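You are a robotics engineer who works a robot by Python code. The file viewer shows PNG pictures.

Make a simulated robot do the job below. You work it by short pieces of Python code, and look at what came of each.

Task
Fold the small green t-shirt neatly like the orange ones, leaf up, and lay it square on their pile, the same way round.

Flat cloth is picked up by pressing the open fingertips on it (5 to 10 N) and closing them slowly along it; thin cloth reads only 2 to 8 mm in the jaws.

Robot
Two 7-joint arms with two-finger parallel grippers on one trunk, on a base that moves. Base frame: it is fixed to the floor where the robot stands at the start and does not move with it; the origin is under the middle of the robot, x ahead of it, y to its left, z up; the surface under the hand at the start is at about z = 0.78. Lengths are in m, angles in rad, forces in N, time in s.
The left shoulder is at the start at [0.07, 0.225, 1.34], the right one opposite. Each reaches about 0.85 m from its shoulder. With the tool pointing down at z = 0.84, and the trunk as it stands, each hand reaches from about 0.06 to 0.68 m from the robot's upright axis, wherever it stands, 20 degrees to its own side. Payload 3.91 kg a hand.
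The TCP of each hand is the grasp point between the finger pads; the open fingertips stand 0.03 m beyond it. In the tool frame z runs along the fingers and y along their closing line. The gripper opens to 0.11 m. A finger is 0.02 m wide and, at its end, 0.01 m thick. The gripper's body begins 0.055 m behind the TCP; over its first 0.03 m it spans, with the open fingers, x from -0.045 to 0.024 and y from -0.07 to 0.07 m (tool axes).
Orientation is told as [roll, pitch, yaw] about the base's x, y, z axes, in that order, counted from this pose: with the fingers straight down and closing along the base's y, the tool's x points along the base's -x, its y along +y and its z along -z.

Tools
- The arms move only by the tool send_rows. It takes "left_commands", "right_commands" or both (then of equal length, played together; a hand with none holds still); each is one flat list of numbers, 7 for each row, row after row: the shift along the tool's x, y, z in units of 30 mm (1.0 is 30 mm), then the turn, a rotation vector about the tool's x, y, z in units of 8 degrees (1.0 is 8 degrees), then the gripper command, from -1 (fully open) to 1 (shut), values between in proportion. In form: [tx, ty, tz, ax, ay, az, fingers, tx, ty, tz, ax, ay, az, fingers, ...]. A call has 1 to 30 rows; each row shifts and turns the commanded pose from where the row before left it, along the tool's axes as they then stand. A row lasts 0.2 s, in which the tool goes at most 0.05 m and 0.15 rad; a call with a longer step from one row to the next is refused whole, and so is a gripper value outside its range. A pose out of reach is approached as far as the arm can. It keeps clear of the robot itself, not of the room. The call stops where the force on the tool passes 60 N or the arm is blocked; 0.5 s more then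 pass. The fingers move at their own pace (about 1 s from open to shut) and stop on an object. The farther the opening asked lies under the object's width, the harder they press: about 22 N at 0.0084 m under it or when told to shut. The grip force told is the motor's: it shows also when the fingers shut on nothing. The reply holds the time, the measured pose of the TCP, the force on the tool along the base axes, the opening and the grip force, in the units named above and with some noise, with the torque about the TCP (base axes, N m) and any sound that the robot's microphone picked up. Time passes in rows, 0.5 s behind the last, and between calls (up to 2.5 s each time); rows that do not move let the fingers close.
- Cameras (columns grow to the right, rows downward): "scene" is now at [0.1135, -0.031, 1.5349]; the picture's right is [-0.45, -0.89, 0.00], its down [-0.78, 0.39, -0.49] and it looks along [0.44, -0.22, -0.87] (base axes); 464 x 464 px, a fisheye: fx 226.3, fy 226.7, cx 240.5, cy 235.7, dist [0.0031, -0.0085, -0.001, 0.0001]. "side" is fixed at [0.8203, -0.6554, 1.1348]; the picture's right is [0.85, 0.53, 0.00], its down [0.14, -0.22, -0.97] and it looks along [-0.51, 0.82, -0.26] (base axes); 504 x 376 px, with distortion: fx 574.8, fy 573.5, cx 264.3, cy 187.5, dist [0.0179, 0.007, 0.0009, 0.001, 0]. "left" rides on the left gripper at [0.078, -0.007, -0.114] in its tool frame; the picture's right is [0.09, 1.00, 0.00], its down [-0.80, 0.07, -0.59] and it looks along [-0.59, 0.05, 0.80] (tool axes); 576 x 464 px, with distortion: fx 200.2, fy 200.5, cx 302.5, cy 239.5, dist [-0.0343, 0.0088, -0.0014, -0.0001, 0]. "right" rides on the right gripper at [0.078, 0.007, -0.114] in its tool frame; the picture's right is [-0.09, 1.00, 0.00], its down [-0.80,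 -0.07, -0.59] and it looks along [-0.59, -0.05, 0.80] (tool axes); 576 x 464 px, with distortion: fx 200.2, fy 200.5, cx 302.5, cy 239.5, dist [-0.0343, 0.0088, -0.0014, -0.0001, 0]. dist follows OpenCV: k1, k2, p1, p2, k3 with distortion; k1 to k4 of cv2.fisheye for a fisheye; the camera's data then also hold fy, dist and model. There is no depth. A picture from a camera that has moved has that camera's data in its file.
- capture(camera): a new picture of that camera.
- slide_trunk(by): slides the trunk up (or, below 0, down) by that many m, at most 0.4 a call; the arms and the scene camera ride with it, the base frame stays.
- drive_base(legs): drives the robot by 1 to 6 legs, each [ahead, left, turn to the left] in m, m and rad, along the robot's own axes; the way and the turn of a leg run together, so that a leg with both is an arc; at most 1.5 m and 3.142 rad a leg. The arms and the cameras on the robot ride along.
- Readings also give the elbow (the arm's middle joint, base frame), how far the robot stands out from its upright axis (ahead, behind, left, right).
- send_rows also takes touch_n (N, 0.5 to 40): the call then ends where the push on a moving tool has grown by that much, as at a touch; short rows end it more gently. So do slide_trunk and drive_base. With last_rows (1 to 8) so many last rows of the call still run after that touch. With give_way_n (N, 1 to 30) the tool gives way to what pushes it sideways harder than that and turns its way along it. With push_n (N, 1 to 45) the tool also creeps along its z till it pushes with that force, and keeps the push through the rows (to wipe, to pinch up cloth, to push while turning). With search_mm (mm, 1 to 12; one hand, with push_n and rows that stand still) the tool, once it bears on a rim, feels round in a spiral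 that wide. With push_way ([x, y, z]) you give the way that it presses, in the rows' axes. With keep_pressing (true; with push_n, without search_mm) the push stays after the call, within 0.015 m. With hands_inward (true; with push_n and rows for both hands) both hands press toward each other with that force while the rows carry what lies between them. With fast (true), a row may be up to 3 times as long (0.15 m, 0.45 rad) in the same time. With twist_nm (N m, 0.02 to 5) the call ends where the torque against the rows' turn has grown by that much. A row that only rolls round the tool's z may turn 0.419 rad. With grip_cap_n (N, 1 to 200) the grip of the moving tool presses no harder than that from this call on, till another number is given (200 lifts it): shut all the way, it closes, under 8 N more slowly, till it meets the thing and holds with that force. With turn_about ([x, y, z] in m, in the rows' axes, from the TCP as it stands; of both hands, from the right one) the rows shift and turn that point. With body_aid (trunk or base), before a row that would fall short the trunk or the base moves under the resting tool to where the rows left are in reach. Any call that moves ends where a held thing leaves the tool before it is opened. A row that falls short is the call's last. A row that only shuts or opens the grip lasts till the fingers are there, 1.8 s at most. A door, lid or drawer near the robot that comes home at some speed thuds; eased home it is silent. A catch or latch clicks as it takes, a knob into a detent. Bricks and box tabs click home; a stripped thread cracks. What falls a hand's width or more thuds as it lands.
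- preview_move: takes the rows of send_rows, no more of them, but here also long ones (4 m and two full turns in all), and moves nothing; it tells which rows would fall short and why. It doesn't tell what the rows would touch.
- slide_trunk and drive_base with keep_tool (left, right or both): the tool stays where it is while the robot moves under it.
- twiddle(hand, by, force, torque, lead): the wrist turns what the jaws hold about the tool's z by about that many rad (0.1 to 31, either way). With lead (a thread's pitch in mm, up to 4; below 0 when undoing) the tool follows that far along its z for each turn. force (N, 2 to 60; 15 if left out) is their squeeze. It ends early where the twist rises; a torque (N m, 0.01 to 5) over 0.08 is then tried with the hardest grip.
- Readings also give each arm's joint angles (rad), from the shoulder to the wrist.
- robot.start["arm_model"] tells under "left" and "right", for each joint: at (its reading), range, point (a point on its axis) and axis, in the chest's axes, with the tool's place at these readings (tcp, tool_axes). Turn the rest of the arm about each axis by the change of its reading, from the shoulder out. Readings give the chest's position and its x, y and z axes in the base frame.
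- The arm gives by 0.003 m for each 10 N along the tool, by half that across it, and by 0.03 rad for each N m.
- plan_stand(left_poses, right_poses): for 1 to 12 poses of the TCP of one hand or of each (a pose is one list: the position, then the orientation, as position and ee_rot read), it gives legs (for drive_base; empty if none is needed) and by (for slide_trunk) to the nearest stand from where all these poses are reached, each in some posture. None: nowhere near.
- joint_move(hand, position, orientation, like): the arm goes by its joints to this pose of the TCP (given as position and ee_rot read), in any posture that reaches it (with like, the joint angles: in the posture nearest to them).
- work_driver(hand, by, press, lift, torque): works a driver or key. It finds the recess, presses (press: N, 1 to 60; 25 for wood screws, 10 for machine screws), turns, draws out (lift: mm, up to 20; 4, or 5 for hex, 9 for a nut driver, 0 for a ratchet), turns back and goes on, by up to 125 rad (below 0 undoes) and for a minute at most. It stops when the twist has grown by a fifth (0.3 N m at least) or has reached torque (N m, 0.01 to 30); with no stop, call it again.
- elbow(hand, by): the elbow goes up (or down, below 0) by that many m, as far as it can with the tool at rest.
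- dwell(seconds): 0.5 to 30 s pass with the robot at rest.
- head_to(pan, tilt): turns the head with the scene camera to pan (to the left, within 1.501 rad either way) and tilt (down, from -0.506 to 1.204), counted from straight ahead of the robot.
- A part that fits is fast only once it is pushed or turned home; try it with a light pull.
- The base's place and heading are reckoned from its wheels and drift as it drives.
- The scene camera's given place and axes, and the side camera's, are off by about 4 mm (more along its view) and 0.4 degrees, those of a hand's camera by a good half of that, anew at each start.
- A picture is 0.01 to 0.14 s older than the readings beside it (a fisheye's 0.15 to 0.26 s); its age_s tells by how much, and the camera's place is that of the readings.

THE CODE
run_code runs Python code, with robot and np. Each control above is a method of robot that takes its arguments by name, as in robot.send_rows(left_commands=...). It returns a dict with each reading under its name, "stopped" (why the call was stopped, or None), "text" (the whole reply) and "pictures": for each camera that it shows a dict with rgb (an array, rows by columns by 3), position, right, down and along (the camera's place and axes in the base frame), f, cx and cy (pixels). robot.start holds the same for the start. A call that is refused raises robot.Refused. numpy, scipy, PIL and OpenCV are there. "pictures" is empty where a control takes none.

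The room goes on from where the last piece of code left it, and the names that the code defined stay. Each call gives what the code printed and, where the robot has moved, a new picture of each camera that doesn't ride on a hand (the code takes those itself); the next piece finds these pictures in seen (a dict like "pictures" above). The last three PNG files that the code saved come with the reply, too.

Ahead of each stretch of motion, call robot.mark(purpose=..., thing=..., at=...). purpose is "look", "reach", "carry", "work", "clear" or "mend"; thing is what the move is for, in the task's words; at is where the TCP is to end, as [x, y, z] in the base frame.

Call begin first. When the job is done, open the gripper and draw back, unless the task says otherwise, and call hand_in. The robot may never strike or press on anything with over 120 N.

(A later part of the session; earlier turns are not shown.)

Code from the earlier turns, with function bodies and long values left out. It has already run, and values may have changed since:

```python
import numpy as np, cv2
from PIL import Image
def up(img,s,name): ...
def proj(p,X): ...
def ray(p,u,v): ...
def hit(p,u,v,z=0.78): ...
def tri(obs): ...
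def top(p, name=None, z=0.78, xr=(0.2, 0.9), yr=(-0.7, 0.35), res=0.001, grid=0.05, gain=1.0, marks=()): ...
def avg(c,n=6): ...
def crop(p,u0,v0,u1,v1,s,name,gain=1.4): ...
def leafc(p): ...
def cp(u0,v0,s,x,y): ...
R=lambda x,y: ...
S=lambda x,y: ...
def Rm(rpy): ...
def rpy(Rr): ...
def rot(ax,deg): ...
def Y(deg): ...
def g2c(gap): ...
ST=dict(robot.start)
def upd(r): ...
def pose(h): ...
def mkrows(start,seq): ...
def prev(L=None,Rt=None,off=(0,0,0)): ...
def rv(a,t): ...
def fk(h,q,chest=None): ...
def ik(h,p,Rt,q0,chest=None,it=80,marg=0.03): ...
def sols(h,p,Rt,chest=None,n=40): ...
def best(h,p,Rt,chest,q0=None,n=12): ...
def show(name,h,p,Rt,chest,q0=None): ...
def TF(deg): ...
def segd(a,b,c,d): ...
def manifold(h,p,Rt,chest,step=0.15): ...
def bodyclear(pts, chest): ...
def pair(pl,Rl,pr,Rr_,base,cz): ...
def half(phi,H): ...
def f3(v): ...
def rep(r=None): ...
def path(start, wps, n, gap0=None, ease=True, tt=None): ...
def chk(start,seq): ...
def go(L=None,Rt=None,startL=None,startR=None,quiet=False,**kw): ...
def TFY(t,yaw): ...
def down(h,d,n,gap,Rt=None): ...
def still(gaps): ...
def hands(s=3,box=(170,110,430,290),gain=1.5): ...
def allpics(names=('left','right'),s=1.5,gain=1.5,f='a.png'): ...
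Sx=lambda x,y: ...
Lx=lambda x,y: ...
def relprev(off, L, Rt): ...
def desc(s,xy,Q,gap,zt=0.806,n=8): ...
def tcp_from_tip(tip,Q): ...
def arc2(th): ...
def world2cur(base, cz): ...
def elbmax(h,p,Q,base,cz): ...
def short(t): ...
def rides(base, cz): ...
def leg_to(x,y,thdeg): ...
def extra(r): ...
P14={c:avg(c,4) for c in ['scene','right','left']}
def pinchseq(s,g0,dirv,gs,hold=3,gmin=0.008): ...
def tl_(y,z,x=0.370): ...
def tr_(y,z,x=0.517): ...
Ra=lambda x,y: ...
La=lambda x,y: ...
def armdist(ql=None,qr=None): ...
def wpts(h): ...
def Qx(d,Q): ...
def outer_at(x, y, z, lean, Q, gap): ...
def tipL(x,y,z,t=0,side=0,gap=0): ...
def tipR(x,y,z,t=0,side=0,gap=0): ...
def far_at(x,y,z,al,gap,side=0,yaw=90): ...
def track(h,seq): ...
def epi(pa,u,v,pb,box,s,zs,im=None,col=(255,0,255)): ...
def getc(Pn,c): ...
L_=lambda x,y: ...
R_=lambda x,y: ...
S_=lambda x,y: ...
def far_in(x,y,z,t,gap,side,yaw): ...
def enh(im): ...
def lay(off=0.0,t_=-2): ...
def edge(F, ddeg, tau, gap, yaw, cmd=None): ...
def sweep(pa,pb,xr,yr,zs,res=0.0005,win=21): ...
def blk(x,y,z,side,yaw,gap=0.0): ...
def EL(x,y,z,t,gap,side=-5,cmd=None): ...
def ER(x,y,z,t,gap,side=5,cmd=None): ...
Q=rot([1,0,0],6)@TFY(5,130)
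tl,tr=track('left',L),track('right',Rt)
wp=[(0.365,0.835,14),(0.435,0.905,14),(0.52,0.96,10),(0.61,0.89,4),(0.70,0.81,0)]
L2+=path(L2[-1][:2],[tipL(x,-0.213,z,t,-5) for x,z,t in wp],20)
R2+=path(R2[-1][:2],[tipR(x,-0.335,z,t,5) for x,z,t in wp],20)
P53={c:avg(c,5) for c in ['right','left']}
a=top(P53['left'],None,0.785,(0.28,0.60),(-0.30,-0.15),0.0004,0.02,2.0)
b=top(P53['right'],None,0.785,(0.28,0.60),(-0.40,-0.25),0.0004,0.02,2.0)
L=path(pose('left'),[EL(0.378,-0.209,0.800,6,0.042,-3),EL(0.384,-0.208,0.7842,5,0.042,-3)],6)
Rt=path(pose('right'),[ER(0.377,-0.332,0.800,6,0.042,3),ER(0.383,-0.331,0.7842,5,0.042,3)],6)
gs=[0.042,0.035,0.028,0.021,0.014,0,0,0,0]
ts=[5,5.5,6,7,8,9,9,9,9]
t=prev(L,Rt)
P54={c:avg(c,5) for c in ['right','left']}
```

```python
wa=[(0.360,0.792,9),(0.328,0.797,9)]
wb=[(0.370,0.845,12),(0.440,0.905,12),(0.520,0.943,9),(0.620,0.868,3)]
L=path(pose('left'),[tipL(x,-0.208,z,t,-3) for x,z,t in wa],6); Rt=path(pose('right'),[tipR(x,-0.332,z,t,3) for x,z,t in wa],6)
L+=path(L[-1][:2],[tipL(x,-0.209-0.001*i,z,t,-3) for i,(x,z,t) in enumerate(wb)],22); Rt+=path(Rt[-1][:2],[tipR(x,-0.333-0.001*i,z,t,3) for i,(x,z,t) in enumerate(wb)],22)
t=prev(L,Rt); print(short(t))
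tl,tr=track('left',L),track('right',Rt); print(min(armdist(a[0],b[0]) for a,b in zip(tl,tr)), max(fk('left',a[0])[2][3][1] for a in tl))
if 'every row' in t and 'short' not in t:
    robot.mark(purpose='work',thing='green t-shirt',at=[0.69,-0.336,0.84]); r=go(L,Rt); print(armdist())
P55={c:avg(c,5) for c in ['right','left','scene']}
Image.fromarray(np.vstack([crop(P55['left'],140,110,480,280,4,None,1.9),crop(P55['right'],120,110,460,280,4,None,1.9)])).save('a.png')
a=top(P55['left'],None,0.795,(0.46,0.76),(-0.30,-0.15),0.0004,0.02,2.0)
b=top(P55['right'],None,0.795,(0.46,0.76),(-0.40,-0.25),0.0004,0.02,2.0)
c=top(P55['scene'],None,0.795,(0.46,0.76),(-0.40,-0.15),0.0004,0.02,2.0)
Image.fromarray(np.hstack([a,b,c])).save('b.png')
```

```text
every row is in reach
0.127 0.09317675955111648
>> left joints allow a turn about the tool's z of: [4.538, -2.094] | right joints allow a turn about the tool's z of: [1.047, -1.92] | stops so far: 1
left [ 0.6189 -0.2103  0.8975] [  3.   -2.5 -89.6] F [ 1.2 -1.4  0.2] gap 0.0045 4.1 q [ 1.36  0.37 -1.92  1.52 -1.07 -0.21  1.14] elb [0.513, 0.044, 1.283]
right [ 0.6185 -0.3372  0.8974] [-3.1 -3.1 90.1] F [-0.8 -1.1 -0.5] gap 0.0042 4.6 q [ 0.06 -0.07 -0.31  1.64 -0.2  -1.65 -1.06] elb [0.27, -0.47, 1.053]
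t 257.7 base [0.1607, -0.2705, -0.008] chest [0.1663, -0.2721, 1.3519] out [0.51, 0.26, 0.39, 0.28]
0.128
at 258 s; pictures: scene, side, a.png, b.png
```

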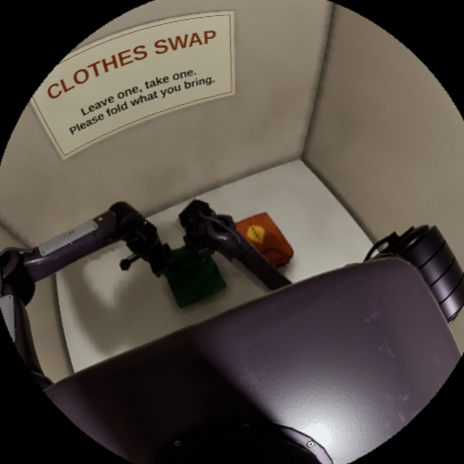

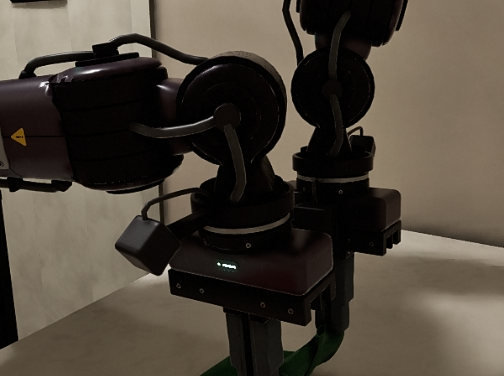

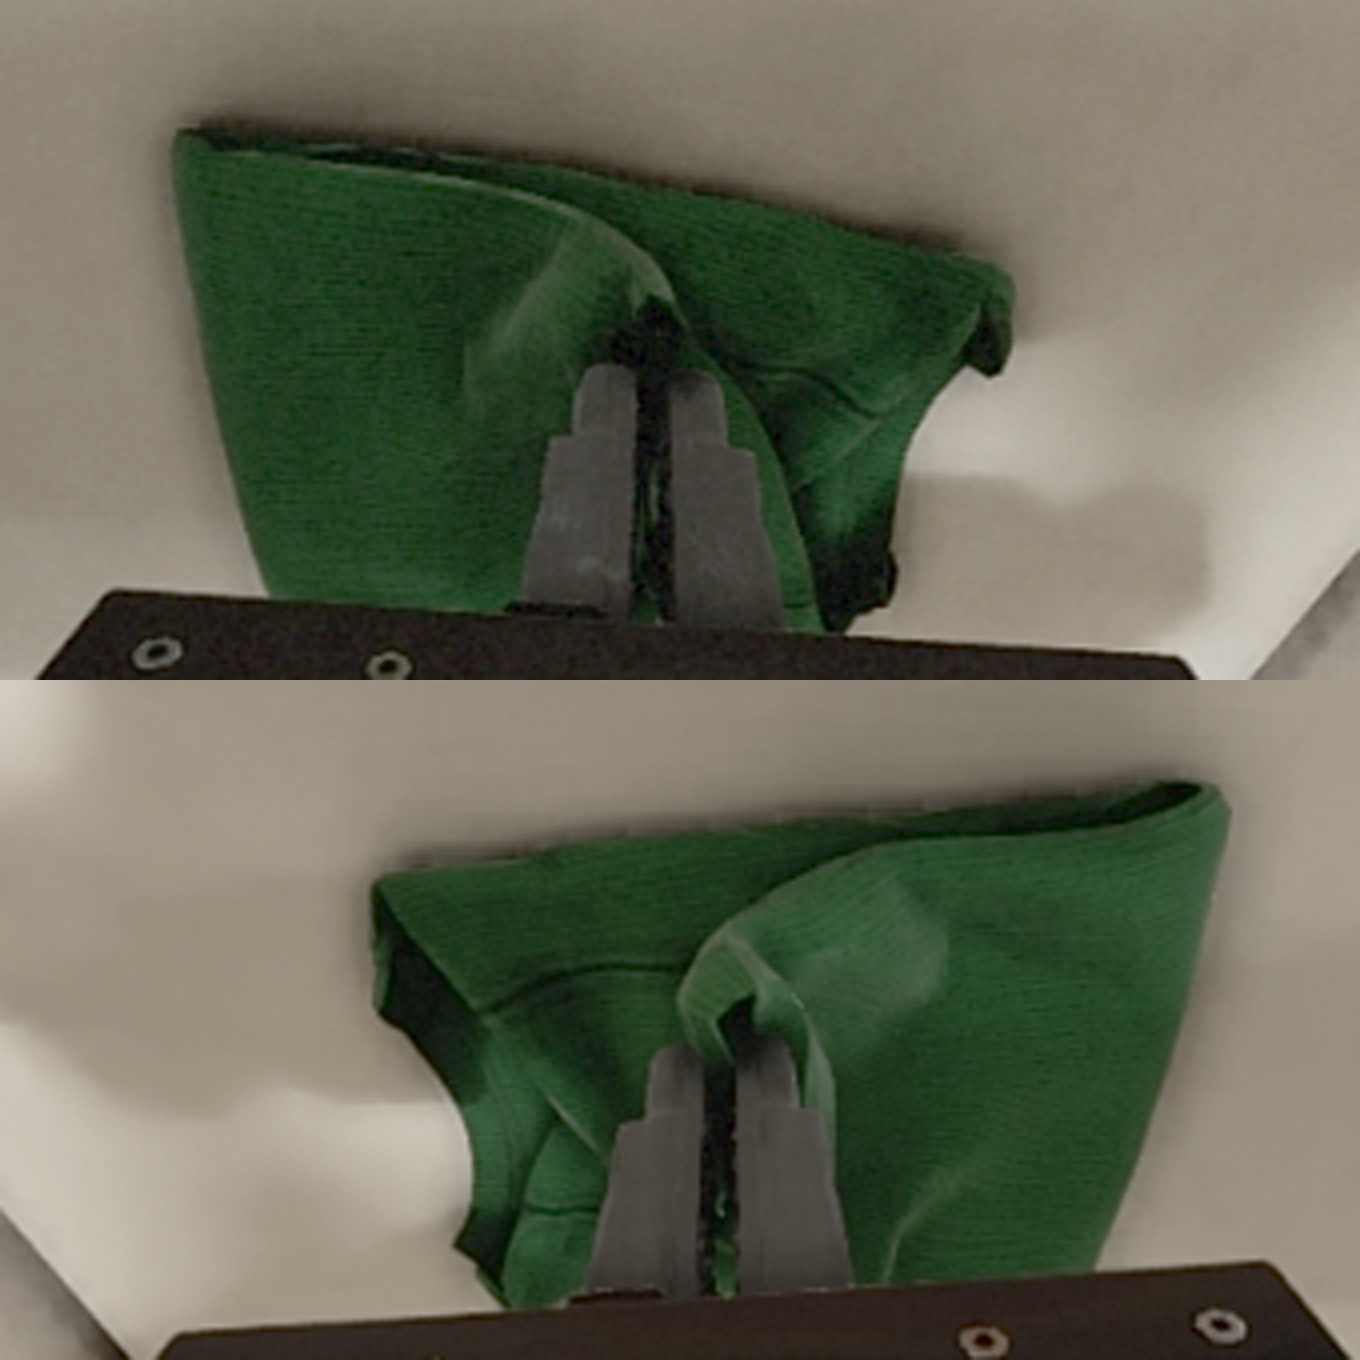

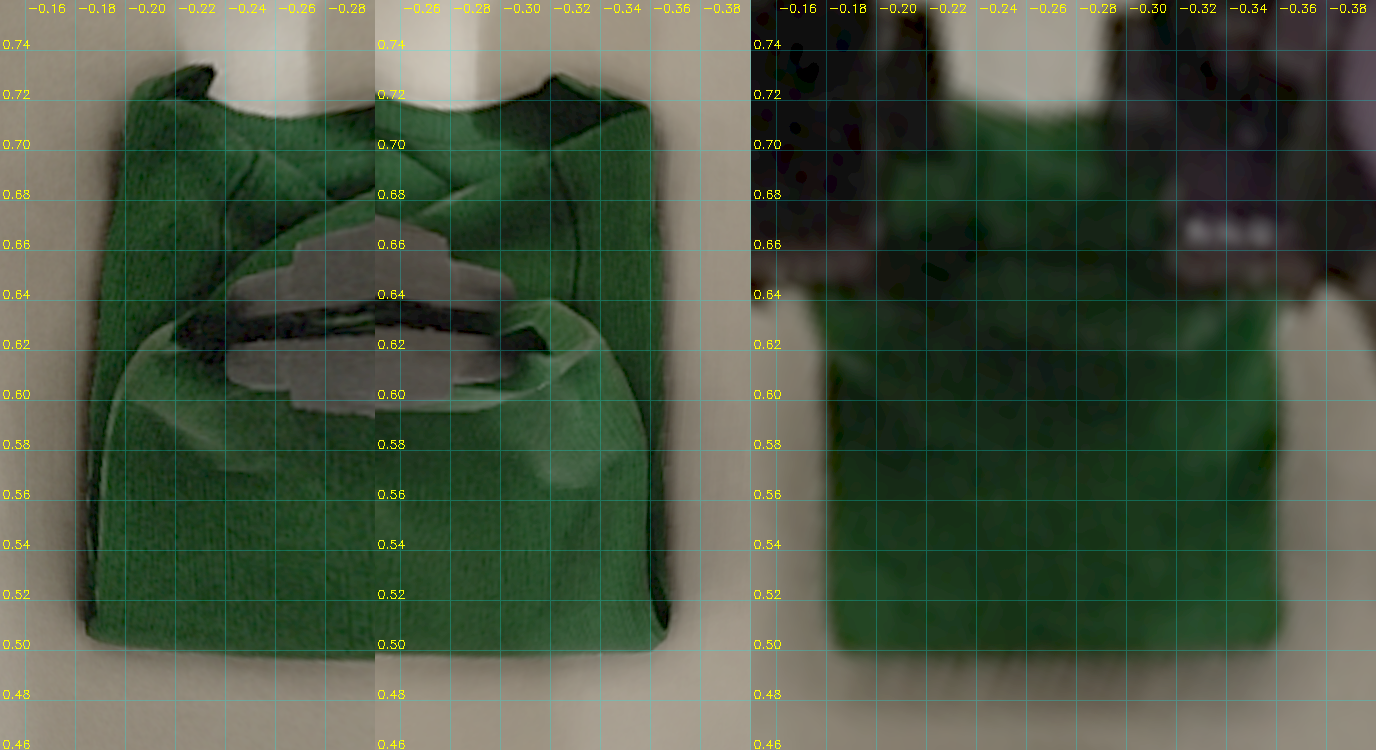

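```python
wb=[(0.665,0.843,0),(0.693,0.813,-3)]
L=path(pose('left'),[tipL(x,-0.213,z,t,-3) for x,z,t in wb],8); Rt=path(pose('right'),[tipR(x,-0.339,z,t,3) for x,z,t in wb],8)
t=prev(L,Rt); print(short(t))
if 'every row' in t and 'short' not in t:
    r=go(L,Rt); print(armdist())
P56={c:avg(c,5) for c in ['right','left','scene']}
Image.fromarray(np.vstack([crop(P56['left'],40,130,380,280,4,None,1.9),crop(P56['right'],220,130,560,280,4,None,1.9)])).save('a.png')
a=top(P56['left'],None,0.797,(0.47,0.77),(-0.30,-0.15),0.0004,0.02,2.0)
b=top(P56['right'],None,0.797,(0.47,0.77),(-0.40,-0.25),0.0004,0.02,2.0)
c=top(P56['scene'],None,0.80,(0.47,0.77),(-0.40,-0.15),0.0004,0.02,2.0)
Image.fromarray(np.hstack([a,b,c])).save('b.png')
```

```text
every row is in reach
>> left joints allow a turn about the tool's z of: [4.189, -4.014] | right joints allow a turn about the tool's z of: [0.175, -4.189] | stops so far: 1
left [ 0.695  -0.2122  0.8432] [ -2.7  -3.  -90.1] F [ 0.9 -0.2 -0.1] gap 0.0045 4.2 q [ 1.26  0.1  -1.97  0.87 -1.03  0.09  0.83] elb [0.517, -0.035, 1.25]
right [ 0.6946 -0.3403  0.8427] [ 3.2 -3.3 90.3] F [ 0.  -0.7 -1.6] gap 0.0042 4.2 q [ 0.38 -0.14 -0.2   1.08 -0.2  -1.52 -1.14] elb [0.361, -0.451, 1.082]
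t 259.7 base [0.1607, -0.2705, -0.008] chest [0.1672, -0.2721, 1.3519] out [0.59, 0.26, 0.32, 0.29]
0.129
at 265 s; pictures: scene, side, a.png, b.png
```

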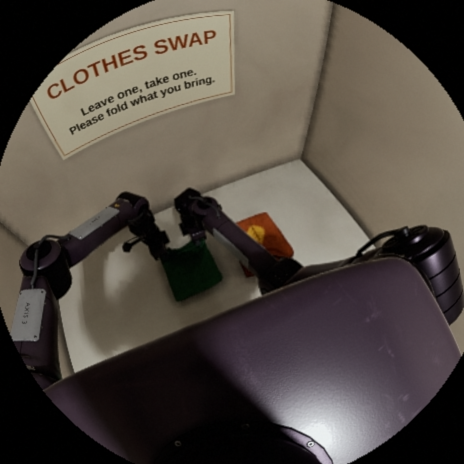

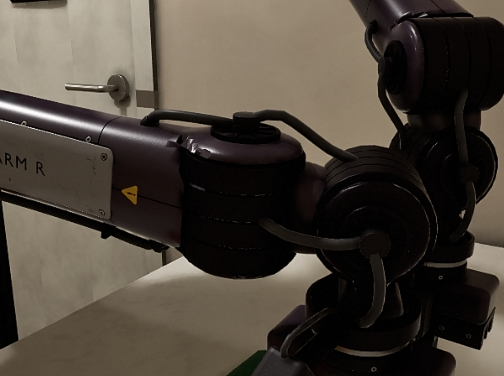

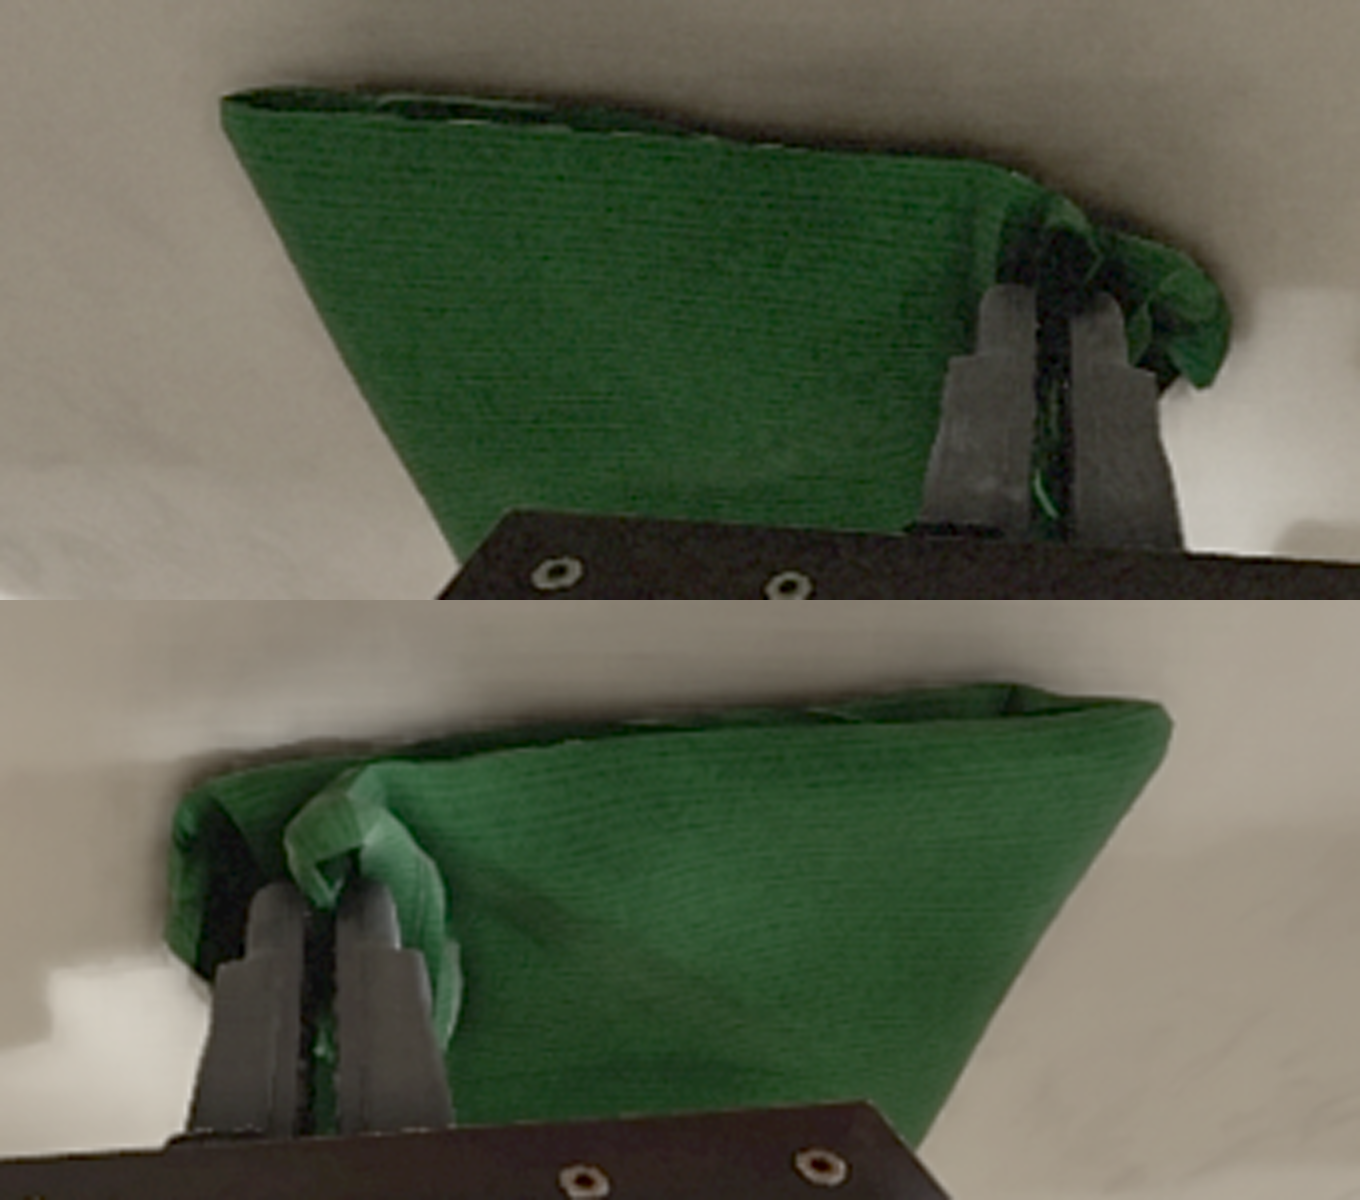

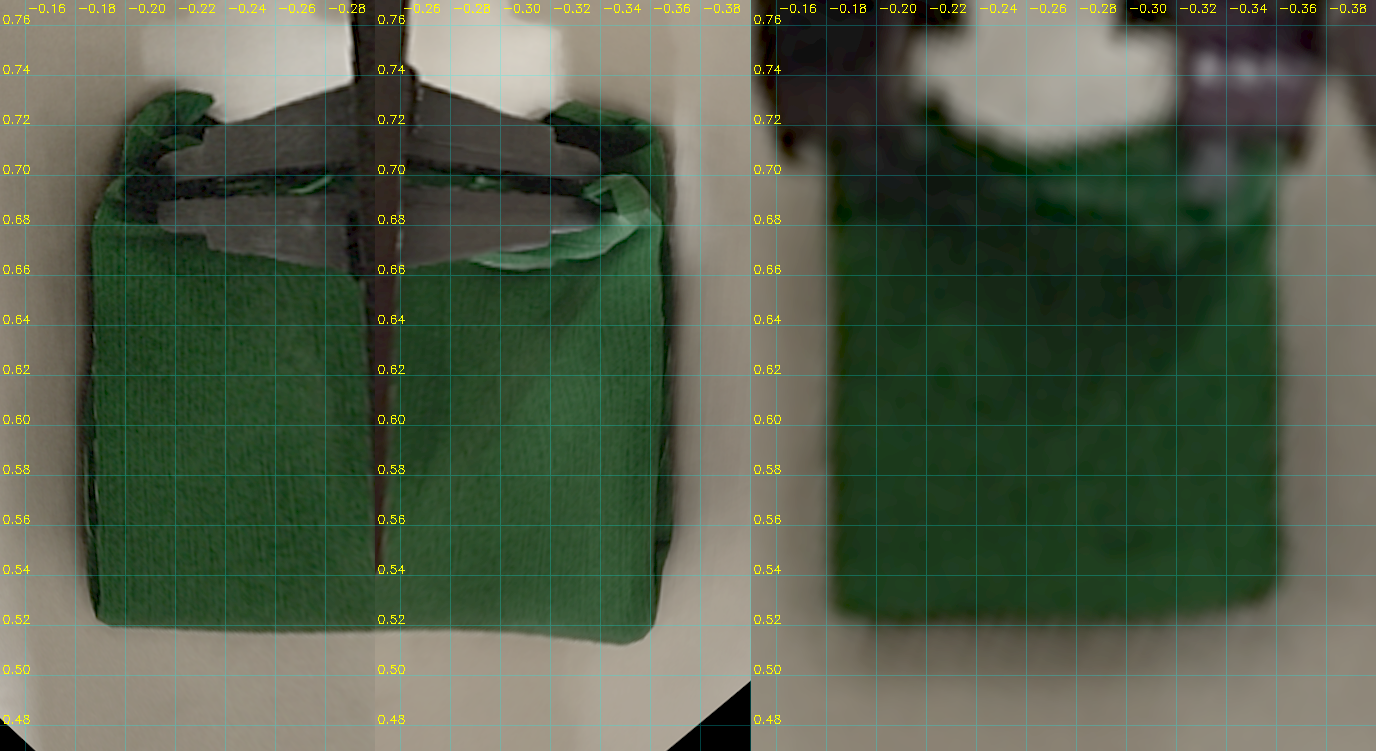

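```python
print(ST['trunk travel'] if 'trunk travel' in ST else [ (k,ST[k]) for k in ST if 'trunk' in k])
def NL(x,y,z,tau,gap,side=-3,cmd=None):
    Q=rot([1,0,0],side)@TFY(-tau,-90); e=Q[:,1]*np.sign(Q[0,1]); return tcp_from_tip(np.array([x,y,z])+e*gap/2,Q),Q,(gap if cmd is None else cmd)
def NR(x,y,z,tau,gap,side=3,cmd=None):
    Q=rot([1,0,0],side)@TFY(-tau,90); e=Q[:,1]*np.sign(Q[0,1]); return tcp_from_tip(np.array([x,y,z])+e*gap/2,Q),Q,(gap if cmd is None else cmd)
for off in ((0,0,0),(0.03,0,0),(0.05,0,0),(0,0,-0.05),(0,0,-0.08),(0,0,-0.12)):
    sl=(pose('left')[0]+off,pose('left')[1]); sr=(pose('right')[0]+off,pose('right')[1])
    L=path(sl,[NL(0.694,-0.212,0.7895,9,0.048)],3)+[NL(0.694,-0.212,0.7895,13,0.03),NL(0.694,-0.212,0.7895,16,0.02),NL(0.694,-0.212,0.7895,16,0.009)]
    Rt=path(sr,[NR(0.692,-0.342,0.7895,9,0.048)],3)+[NR(0.692,-0.342,0.7895,13,0.03),NR(0.692,-0.342,0.7895,16,0.02),NR(0.692,-0.342,0.7895,16,0.009)]
    print(off,short(prev(L,Rt,off)))
```

```text
[('trunk travel left (down, up)', [-0.845, 0.095])]
(0, 0, 0) every row is in reach
(0.03, 0, 0) every row is in reach
(0.05, 0, 0) every row is in reach
(0, 0, -0.05) every row is in reach
(0, 0, -0.08) every row is in reach
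(0, 0, -0.12) right : row 4, 6 (row 4: the arm would meet the robot's body; short by 0.003 m and 0.035 rad
at 269 s; pictures: scene, side
```

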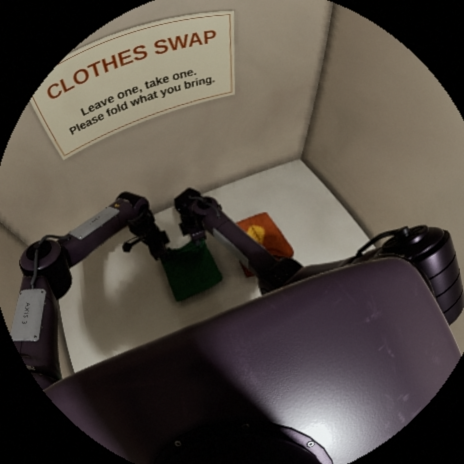

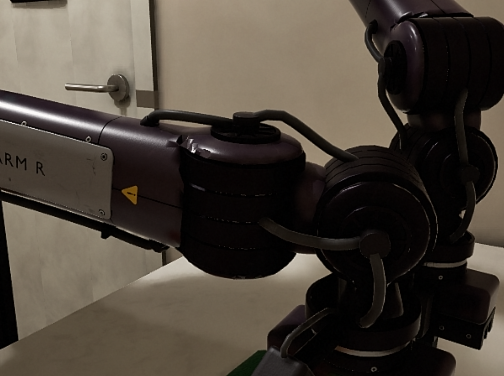

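```python
gs=[0.014,0.026,0.038,0.048,0.048,0.048,0.048,0.048]
zs=[0.8135,0.815,0.818,0.824,0.832,0.840,0.845,0.846]
xs=[0.691,0.692,0.694,0.697,0.700,0.702,0.702,0.700]
L=[];Rt=[]
for i,(g,z,x) in enumerate(zip(gs,zs,xs)):
    gl=([0.0045]+gs)[i]*0.5+g*0.5; ta=3+0.6*i
    L.append(NL(x,-0.213,z-0.3*(z-0.813),ta,gl,cmd=g)); Rt.append(NR(x,-0.339,z,ta,gl,cmd=g))
t=prev(L,Rt); print(short(t))
if 'every row' in t and 'short' not in t:
    robot.mark(purpose='reach',thing='green t-shirt',at=[0.72,-0.342,0.815]); r=go(L,Rt); print(armdist())
P57={c:avg(c,6) for c in ['right','left','scene']}
Image.fromarray(np.vstack([crop(P57['left'],160,140,380,270,6,None,2.0),crop(P57['right'],220,140,440,270,6,None,2.0)])).save('a.png')
a=top(P57['left'],None,0.80,(0.60,0.77),(-0.30,-0.16),0.00025,0.02,2.0)
b=top(P57['right'],None,0.80,(0.60,0.77),(-0.39,-0.25),0.00025,0.02,2.0)
Image.fromarray(np.hstack([a,b])).save('b.png')
top(P57['scene'],'c.png',0.80,(0.47,0.77),(-0.40,-0.15),0.0004,0.02,2.0)
```

```text
every row is in reach
>> left joints allow a turn about the tool's z of: [4.189, -2.443] | right joints allow a turn about the tool's z of: [0.698, -2.967] | stops so far: 1
left [ 0.7277 -0.2116  0.8625] [ -7.3  -3.3 -90. ] F [ 2.1 -1.9 -0.2] gap 0.0479 0.2 q [ 1.25 -0.12 -2.08  0.42 -1.14  0.39  0.67] elb [0.512, -0.101, 1.248]
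right [ 0.7279 -0.34    0.8723] [ 7.1 -2.4 89.6] F [-1.8 -1.1 -2.9] gap 0.0482 0.0 q [ 0.55 -0.18 -0.15  0.91 -0.2  -1.6  -1.15] elb [0.405, -0.442, 1.109]
t 274.5 base [0.1607, -0.2705, -0.008] chest [0.1674, -0.2725, 1.3519] out [0.64, 0.26, 0.29, 0.29]
0.129
at 274 s; pictures: scene, side, a.png, b.png, c.png
```

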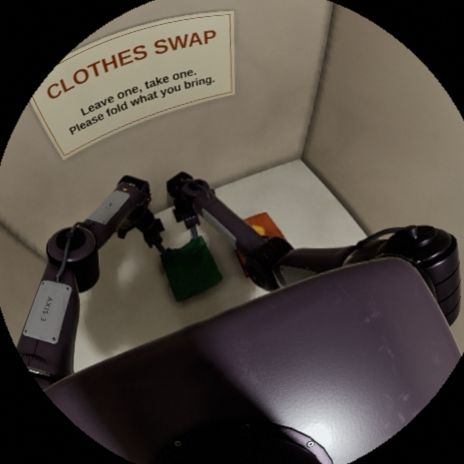

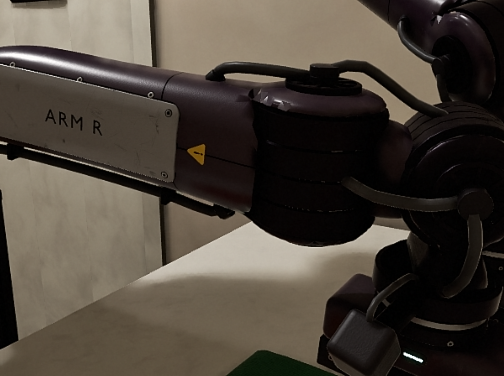

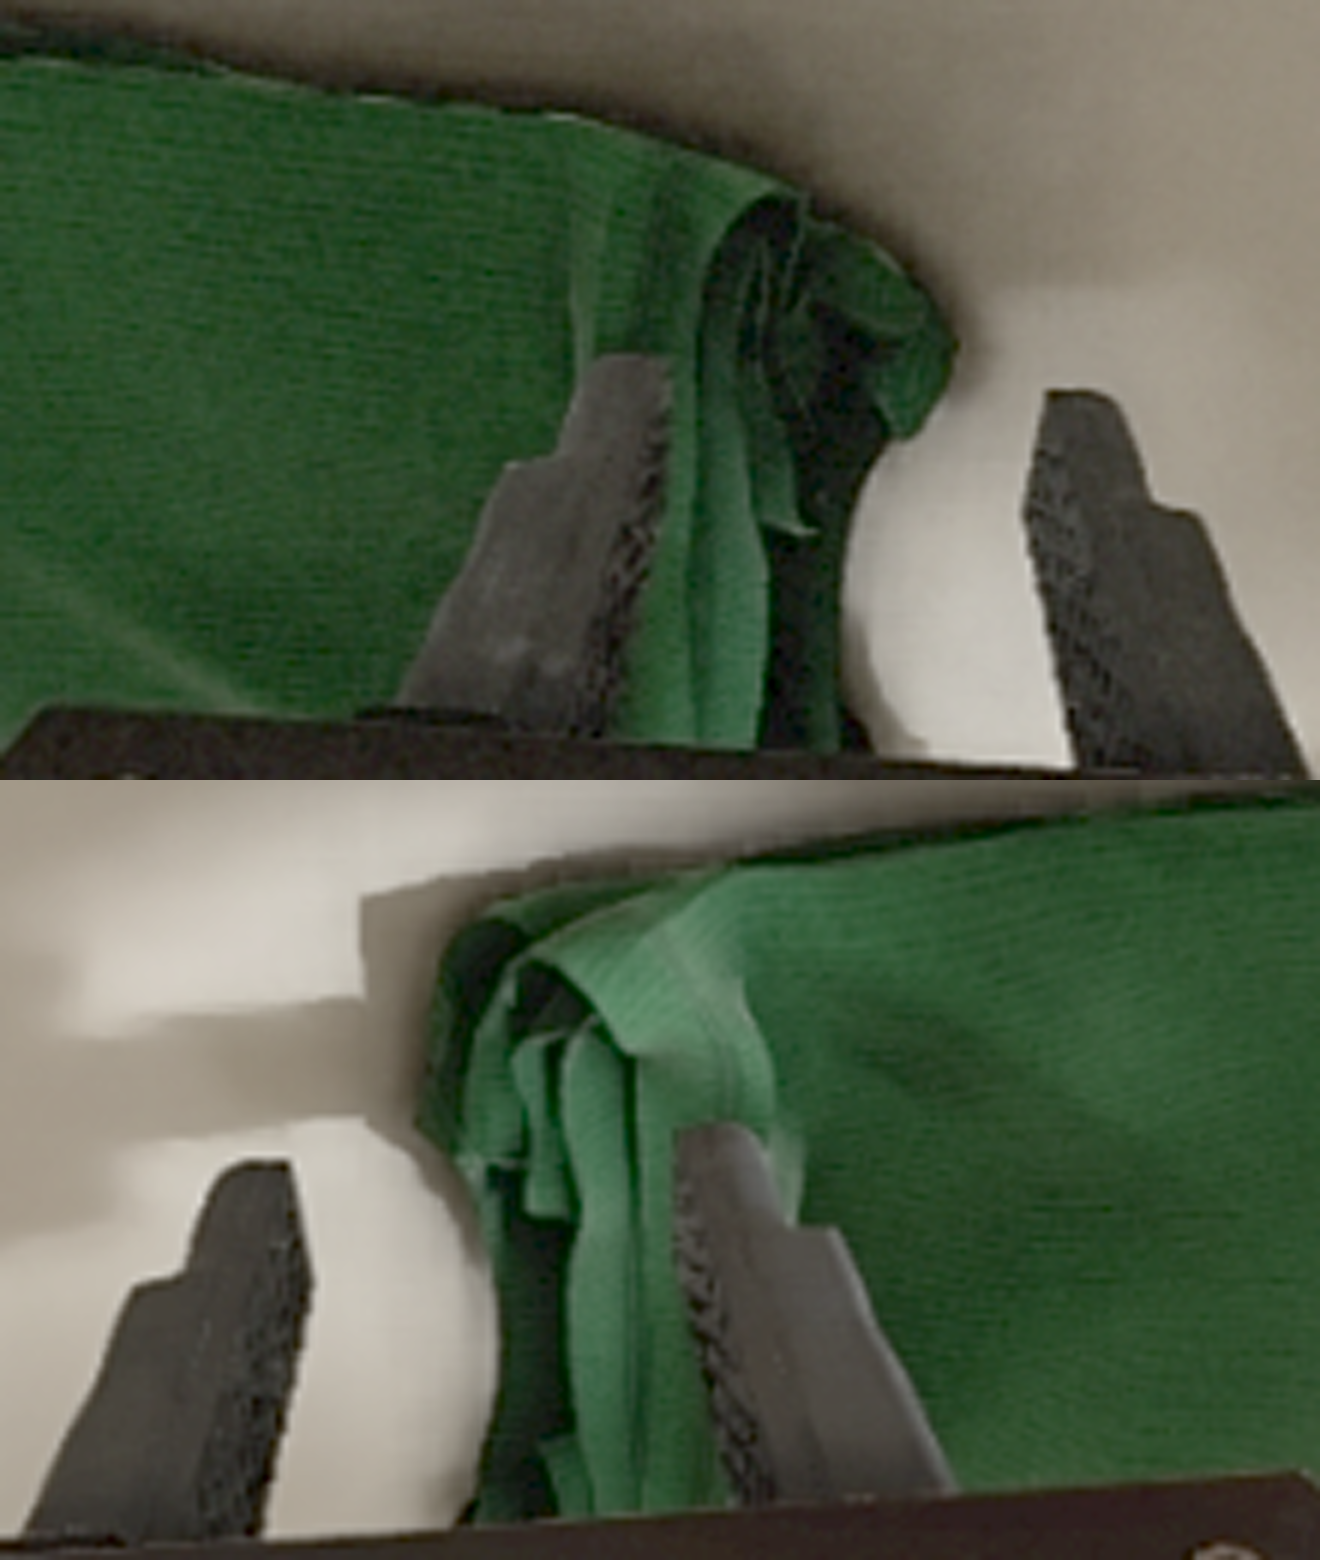

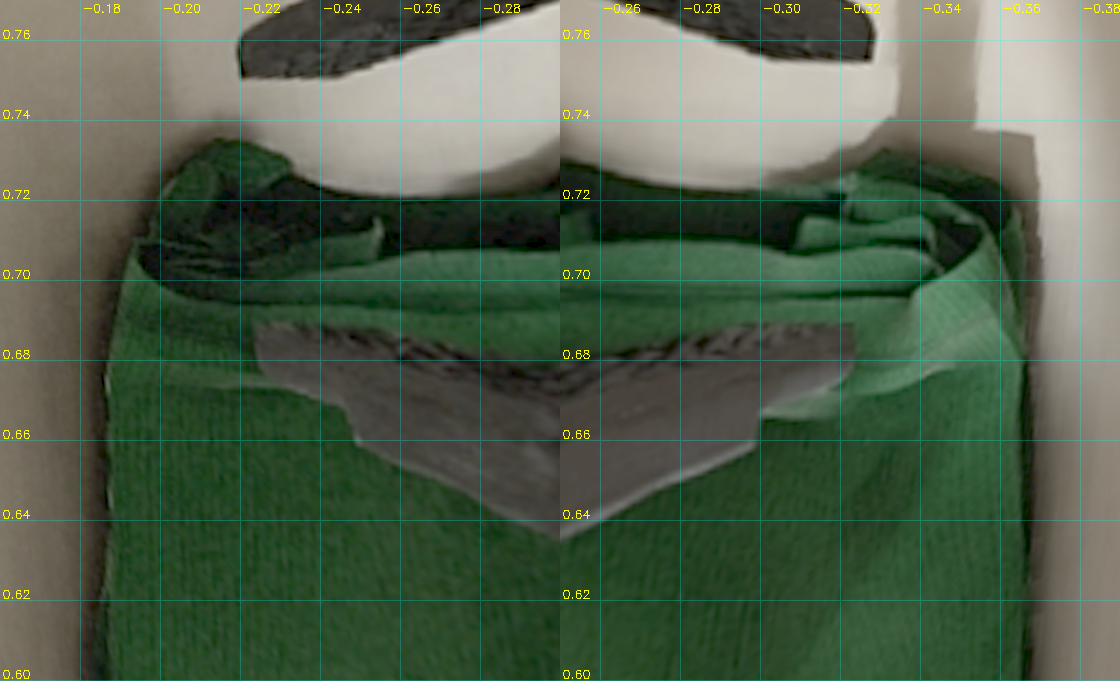

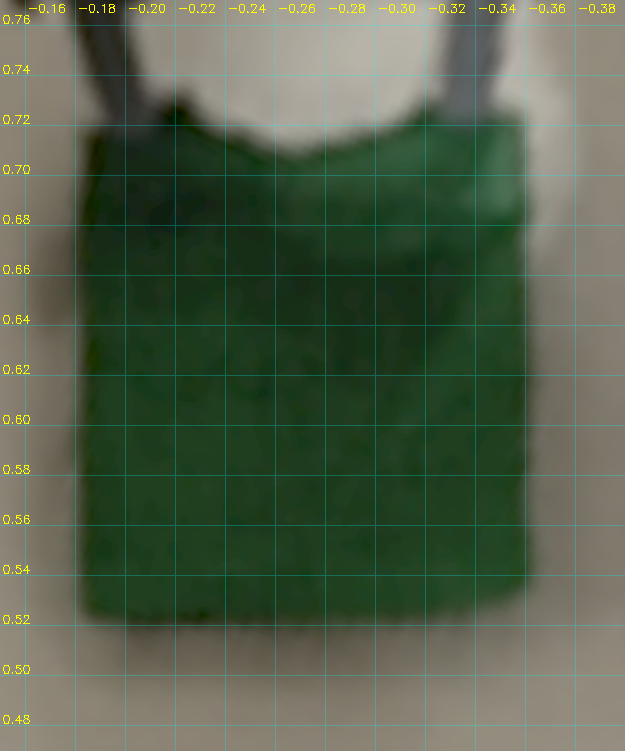

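```python
xl,xr_=0.687,0.685
L=path(pose('left'),[NL(0.684,-0.212,0.822,8,0.056),NL(xl,-0.212,0.789,8,0.056)],7,gap0=0.056); Rt=path(pose('right'),[NR(0.680,-0.342,0.828,8,0.056),NR(xr_,-0.342,0.789,8,0.056)],7,gap0=0.056)
gs=[0.056,0.049,0.042,0.035,0.028,0.021,0.014,0,0,0,0]; ts=[8,8.3,9,10.5,12,13.5,14.5,15,15,15,15]
for i,(g,t_) in enumerate(zip(gs,ts)):
    gl=max(0.009,([0.056]+gs)[i]*0.5+g*0.5)
    L.append(NL(xl,-0.212,0.789,t_,gl,cmd=g)); Rt.append(NR(xr_,-0.342,0.789,t_,gl,cmd=g))
    print(round(gl,3),round(0.789-(gl+0.01)*np.sin(np.radians(t_)),4),end=' | ')
t=prev(L,Rt); print(short(t))
if 'every row' in t and 'short' not in t:
    robot.mark(purpose='reach',thing='green t-shirt',at=[float(v) for v in Rt[-1][0]]); r=go(L,Rt); print(armdist())
P58={c:avg(c,6) for c in ['right','left','scene']}
Image.fromarray(np.vstack([crop(P58['left'],160,140,380,270,6,None,2.0),crop(P58['right'],220,140,440,270,6,None,2.0)])).save('a.png')
top(P58['scene'],'c.png',0.80,(0.47,0.77),(-0.40,-0.15),0.0004,0.02,2.0)
```

```text
0.056 0.7798 | 0.053 0.78 | 0.045 0.7803 | 0.039 0.7802 | 0.032 0.7804 | 0.025 0.7809 | 0.018 0.7821 | 0.009 0.7841 | 0.009 0.7841 | 0.009 0.7841 | 0.009 0.7841 | every row is in reach
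>> left joints allow a turn about the tool's z of: [4.014, -2.094] | right joints allow a turn about the tool's z of: [0.524, -2.443] | stops so far: 1
left [ 0.6999 -0.2104  0.8189] [-13.2  -3.1 -89.8] F [ 2.6 -2.1  4.2] gap 0.0087 21.1 q [ 1.19 -0.21 -2.56  0.38 -0.85  0.8   0.99] elb [0.498, -0.122, 1.228]
right [ 0.6989 -0.3432  0.8197] [14.4 -3.2 90.1] F [3.3 0.3 3.8] gap 0.0073 19.0 q [ 0.6  -0.18 -0.1   0.68 -0.21 -1.53 -1.18] elb [0.415, -0.442, 1.118]
t 278.3 base [0.1607, -0.2705, -0.008] chest [0.1667, -0.2724, 1.3524] out [0.64, 0.26, 0.29, 0.29]
0.132
at 278 s; pictures: scene, side, a.png, c.png
```

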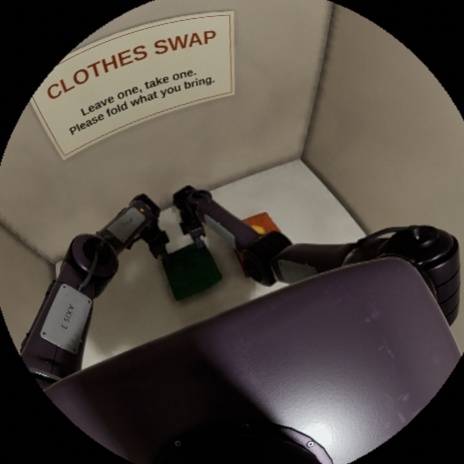

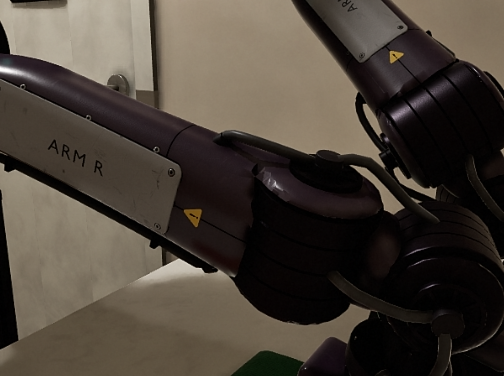

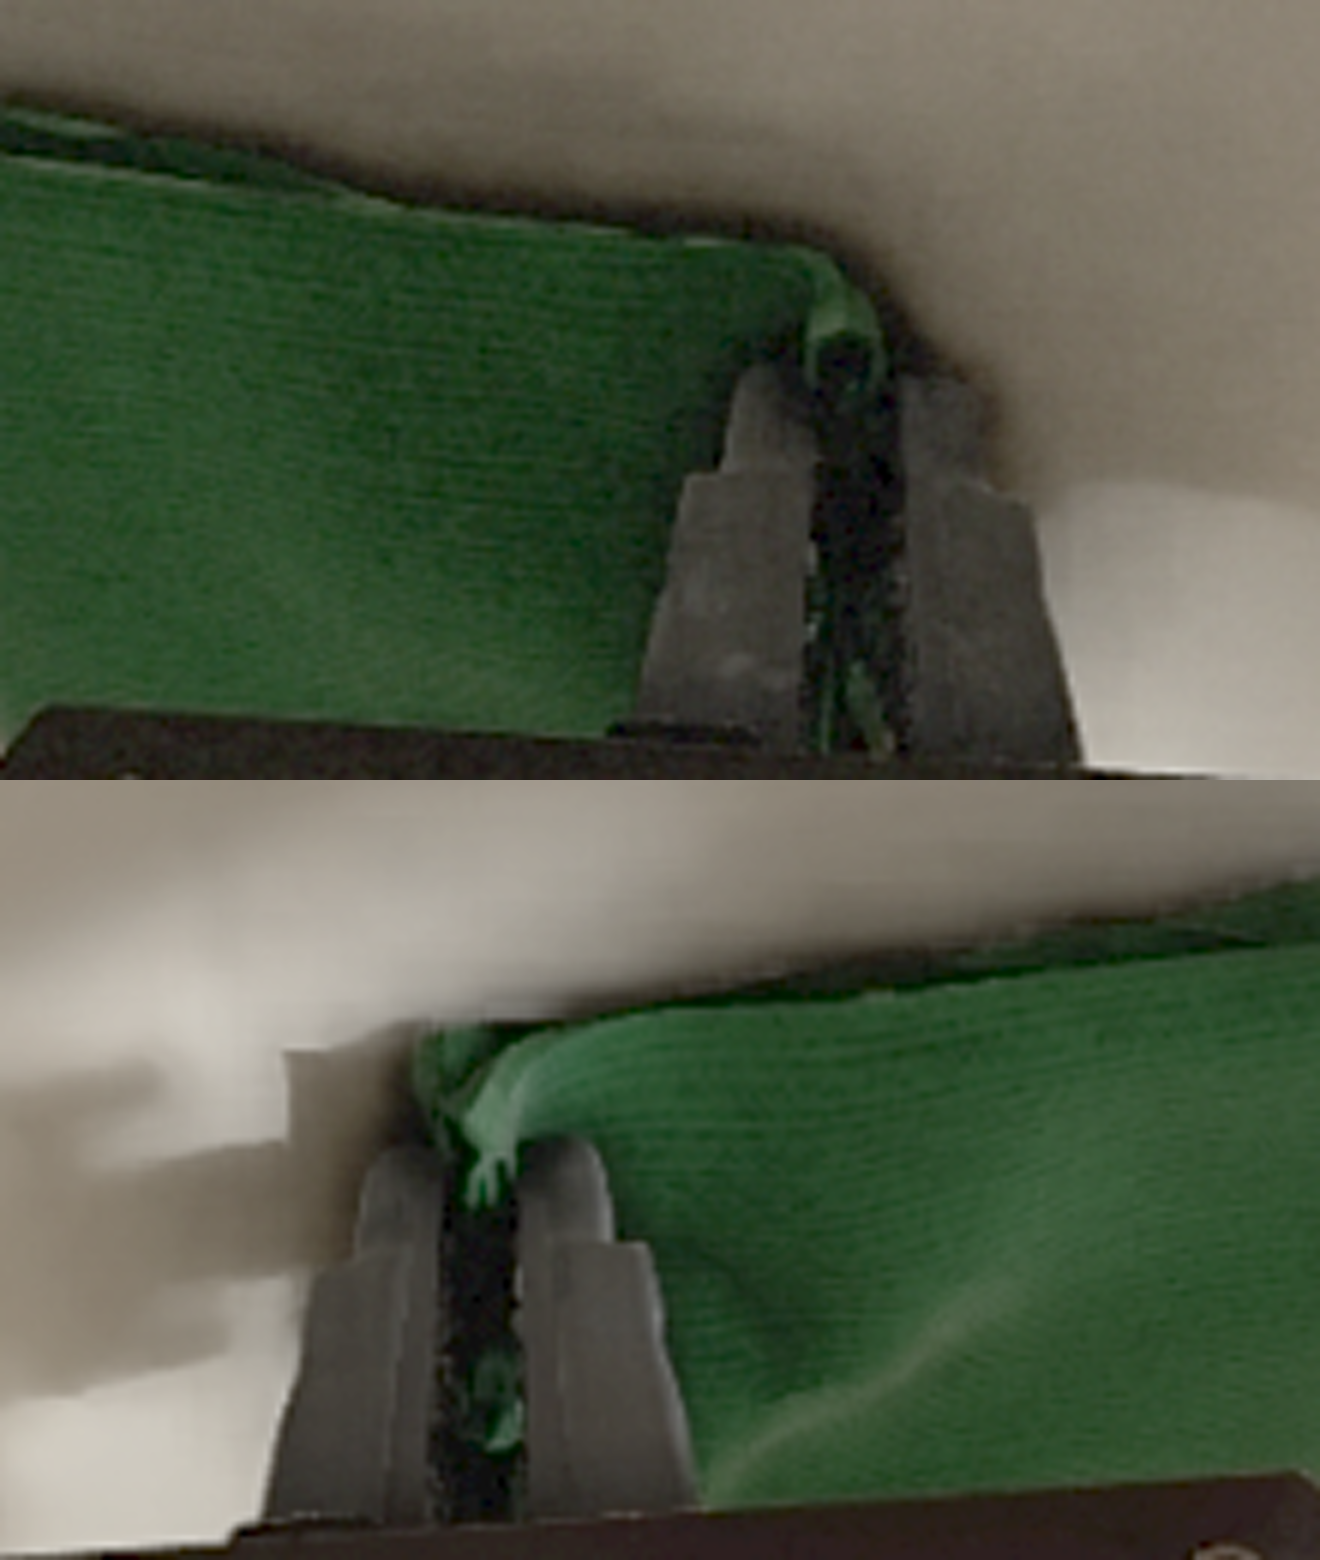

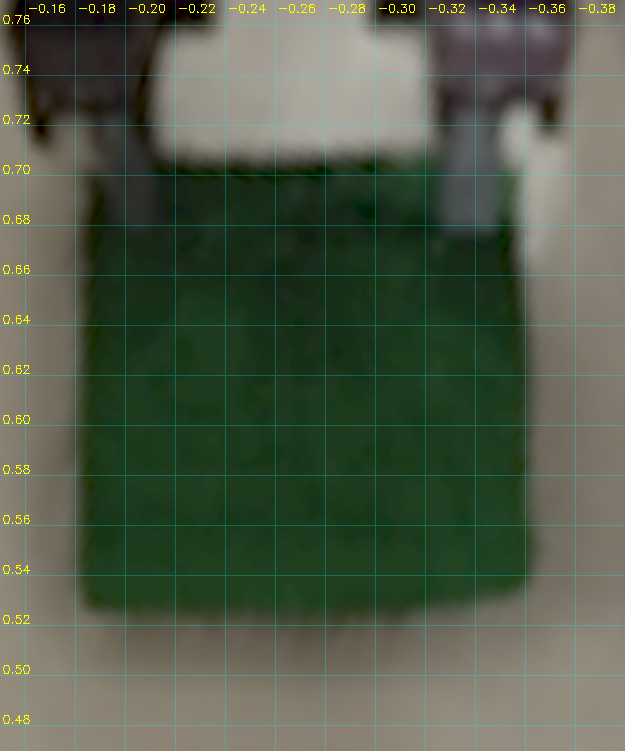

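```python
yc=-0.535
def layrows(sl,sr,yc,xf=0.692,n=22,tend=30):
    wp=[(xf-0.010,1.018,18),(xf-0.022,0.990,19),(xf-0.075,0.945,23),(xf-0.135,0.895,27),(xf-0.168,0.855,tend)]
    return path(sl,[tipL(x,yc+0.065,z,t,-3) for x,z,t in wp],n),path(sr,[tipR(x,yc-0.065,z,t,3) for x,z,t in wp],n)
LL=path(pose('left'),[tipL(0.682,-0.212,0.85,-6,-3),tipL(0.665,-0.225,0.94,6,-3),tipL(0.67,-0.265,1.045,18,-3)],16)
RR=path(pose('right'),[tipR(0.681,-0.342,0.85,-6,3),tipR(0.665,-0.355,0.94,6,3),tipR(0.67,-0.395,1.045,18,3)],16)
print('lift',short(prev(LL,RR)))
for bx,by in ((0.16,-0.46),(0.12,-0.46),(0.09,-0.46),(0.06,-0.46),(0.09,-0.49),(0.09,-0.43)):
    off=np.array([bx-0.1607,by+0.2705,0])
    sh=lambda s:[(a+off,b,c) for a,b,c in s]
    L2,R2=layrows((LL[-1][0]+off,LL[-1][1]),(RR[-1][0]+off,RR[-1][1]),yc,n=14)
    A=sh(LL[1::2])+L2; B=sh(RR[1::2])+R2
    un=lambda s:[(a-off,b,c) for a,b,c in s]
    tl,tr=track('left',un(A)),track('right',un(B))
    print((bx,by),short(prev(A,B,off)),'| R elbow y',round(min(fk('right',q)[2][3][1] for q,e in tr)+off[1],3),tr[-1][0].round(2),tl[-1][0].round(2))
p=P14['scene']
for nm,pp in (('now',P58['scene']),):
    print(nm,[hit(pp,u,v,0.7805).round(3) for u,v in ((301,159),(340,200),(366,240))])
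```

```text
lift right : row 6, 7, 8, 9, 10, 11, 12, 13, 14, 15, 16 (row 6: the arm would meet the robot's body; short by 0.017 m and 0.035 rad
(0.16, -0.46) right : row 3, 4, 5, 6, 7, 8 (row 3: the arm would meet the robot's body; short by 0.016 m and 0.035 rad | R elbow y -0.877 [-0.24  0.74 -0.8   2.11  0.27 -1.05 -0.77] [ 1.34  0.02 -2.23  1.82 -1.06 -0.89  1.84]
(0.12, -0.46) right : row 3, 4, 5, 6, 7, 8 (row 3: the arm would meet the robot's body; short by 0.016 m and 0.035 rad | R elbow y -0.84 [-0.25  0.58 -0.62  2.03  0.11 -1.06 -0.84] [ 1.37  0.08 -2.21  1.76 -0.95 -0.83  1.67]
(0.09, -0.46) right : row 3, 4, 5, 6, 7, 8 (row 3: the arm would meet the robot's body; short by 0.016 m and 0.035 rad | R elbow y -0.813 [-0.22  0.47 -0.53  1.96  0.04 -1.08 -0.89] [ 1.38  0.1  -2.2   1.7  -0.89 -0.78  1.56]
(0.06, -0.46) right : row 3, 4, 5, 6, 7, 8 (row 3: the arm would meet the robot's body; short by 0.016 m and 0.035 rad | R elbow y -0.788 [-0.17  0.38 -0.47  1.89 -0.02 -1.09 -0.94] [ 1.39  0.12 -2.19  1.62 -0.84 -0.72  1.47]
(0.09, -0.49) right : row 3, 4, 5, 6, 7, 8 (row 3: the arm would meet the robot's body; short by 0.016 m and 0.035 rad | R elbow y -0.855 [-0.08  0.53 -0.73  1.93  0.09 -1.12 -0.77] [ 1.39  0.21 -2.21  1.77 -0.83 -0.81  1.49]
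(0.09, -0.43) right : row 3, 4, 5, 6, 7, 8 (row 3: the arm would meet the robot's body; short by 0.016 m and 0.035 rad | R elbow y -0.757 [-0.33  0.36 -0.33  1.98 -0.04 -1.04 -1.03] [ 1.38 -0.   -2.19  1.62 -0.93 -0.74  1.62]
now [array([ 0.935, -0.987,  0.78 ]), array([ 0.629, -0.998,  0.781]), array([ 0.405, -0.971,  0.78 ])]
at 278 s; pictures: scene, side
```

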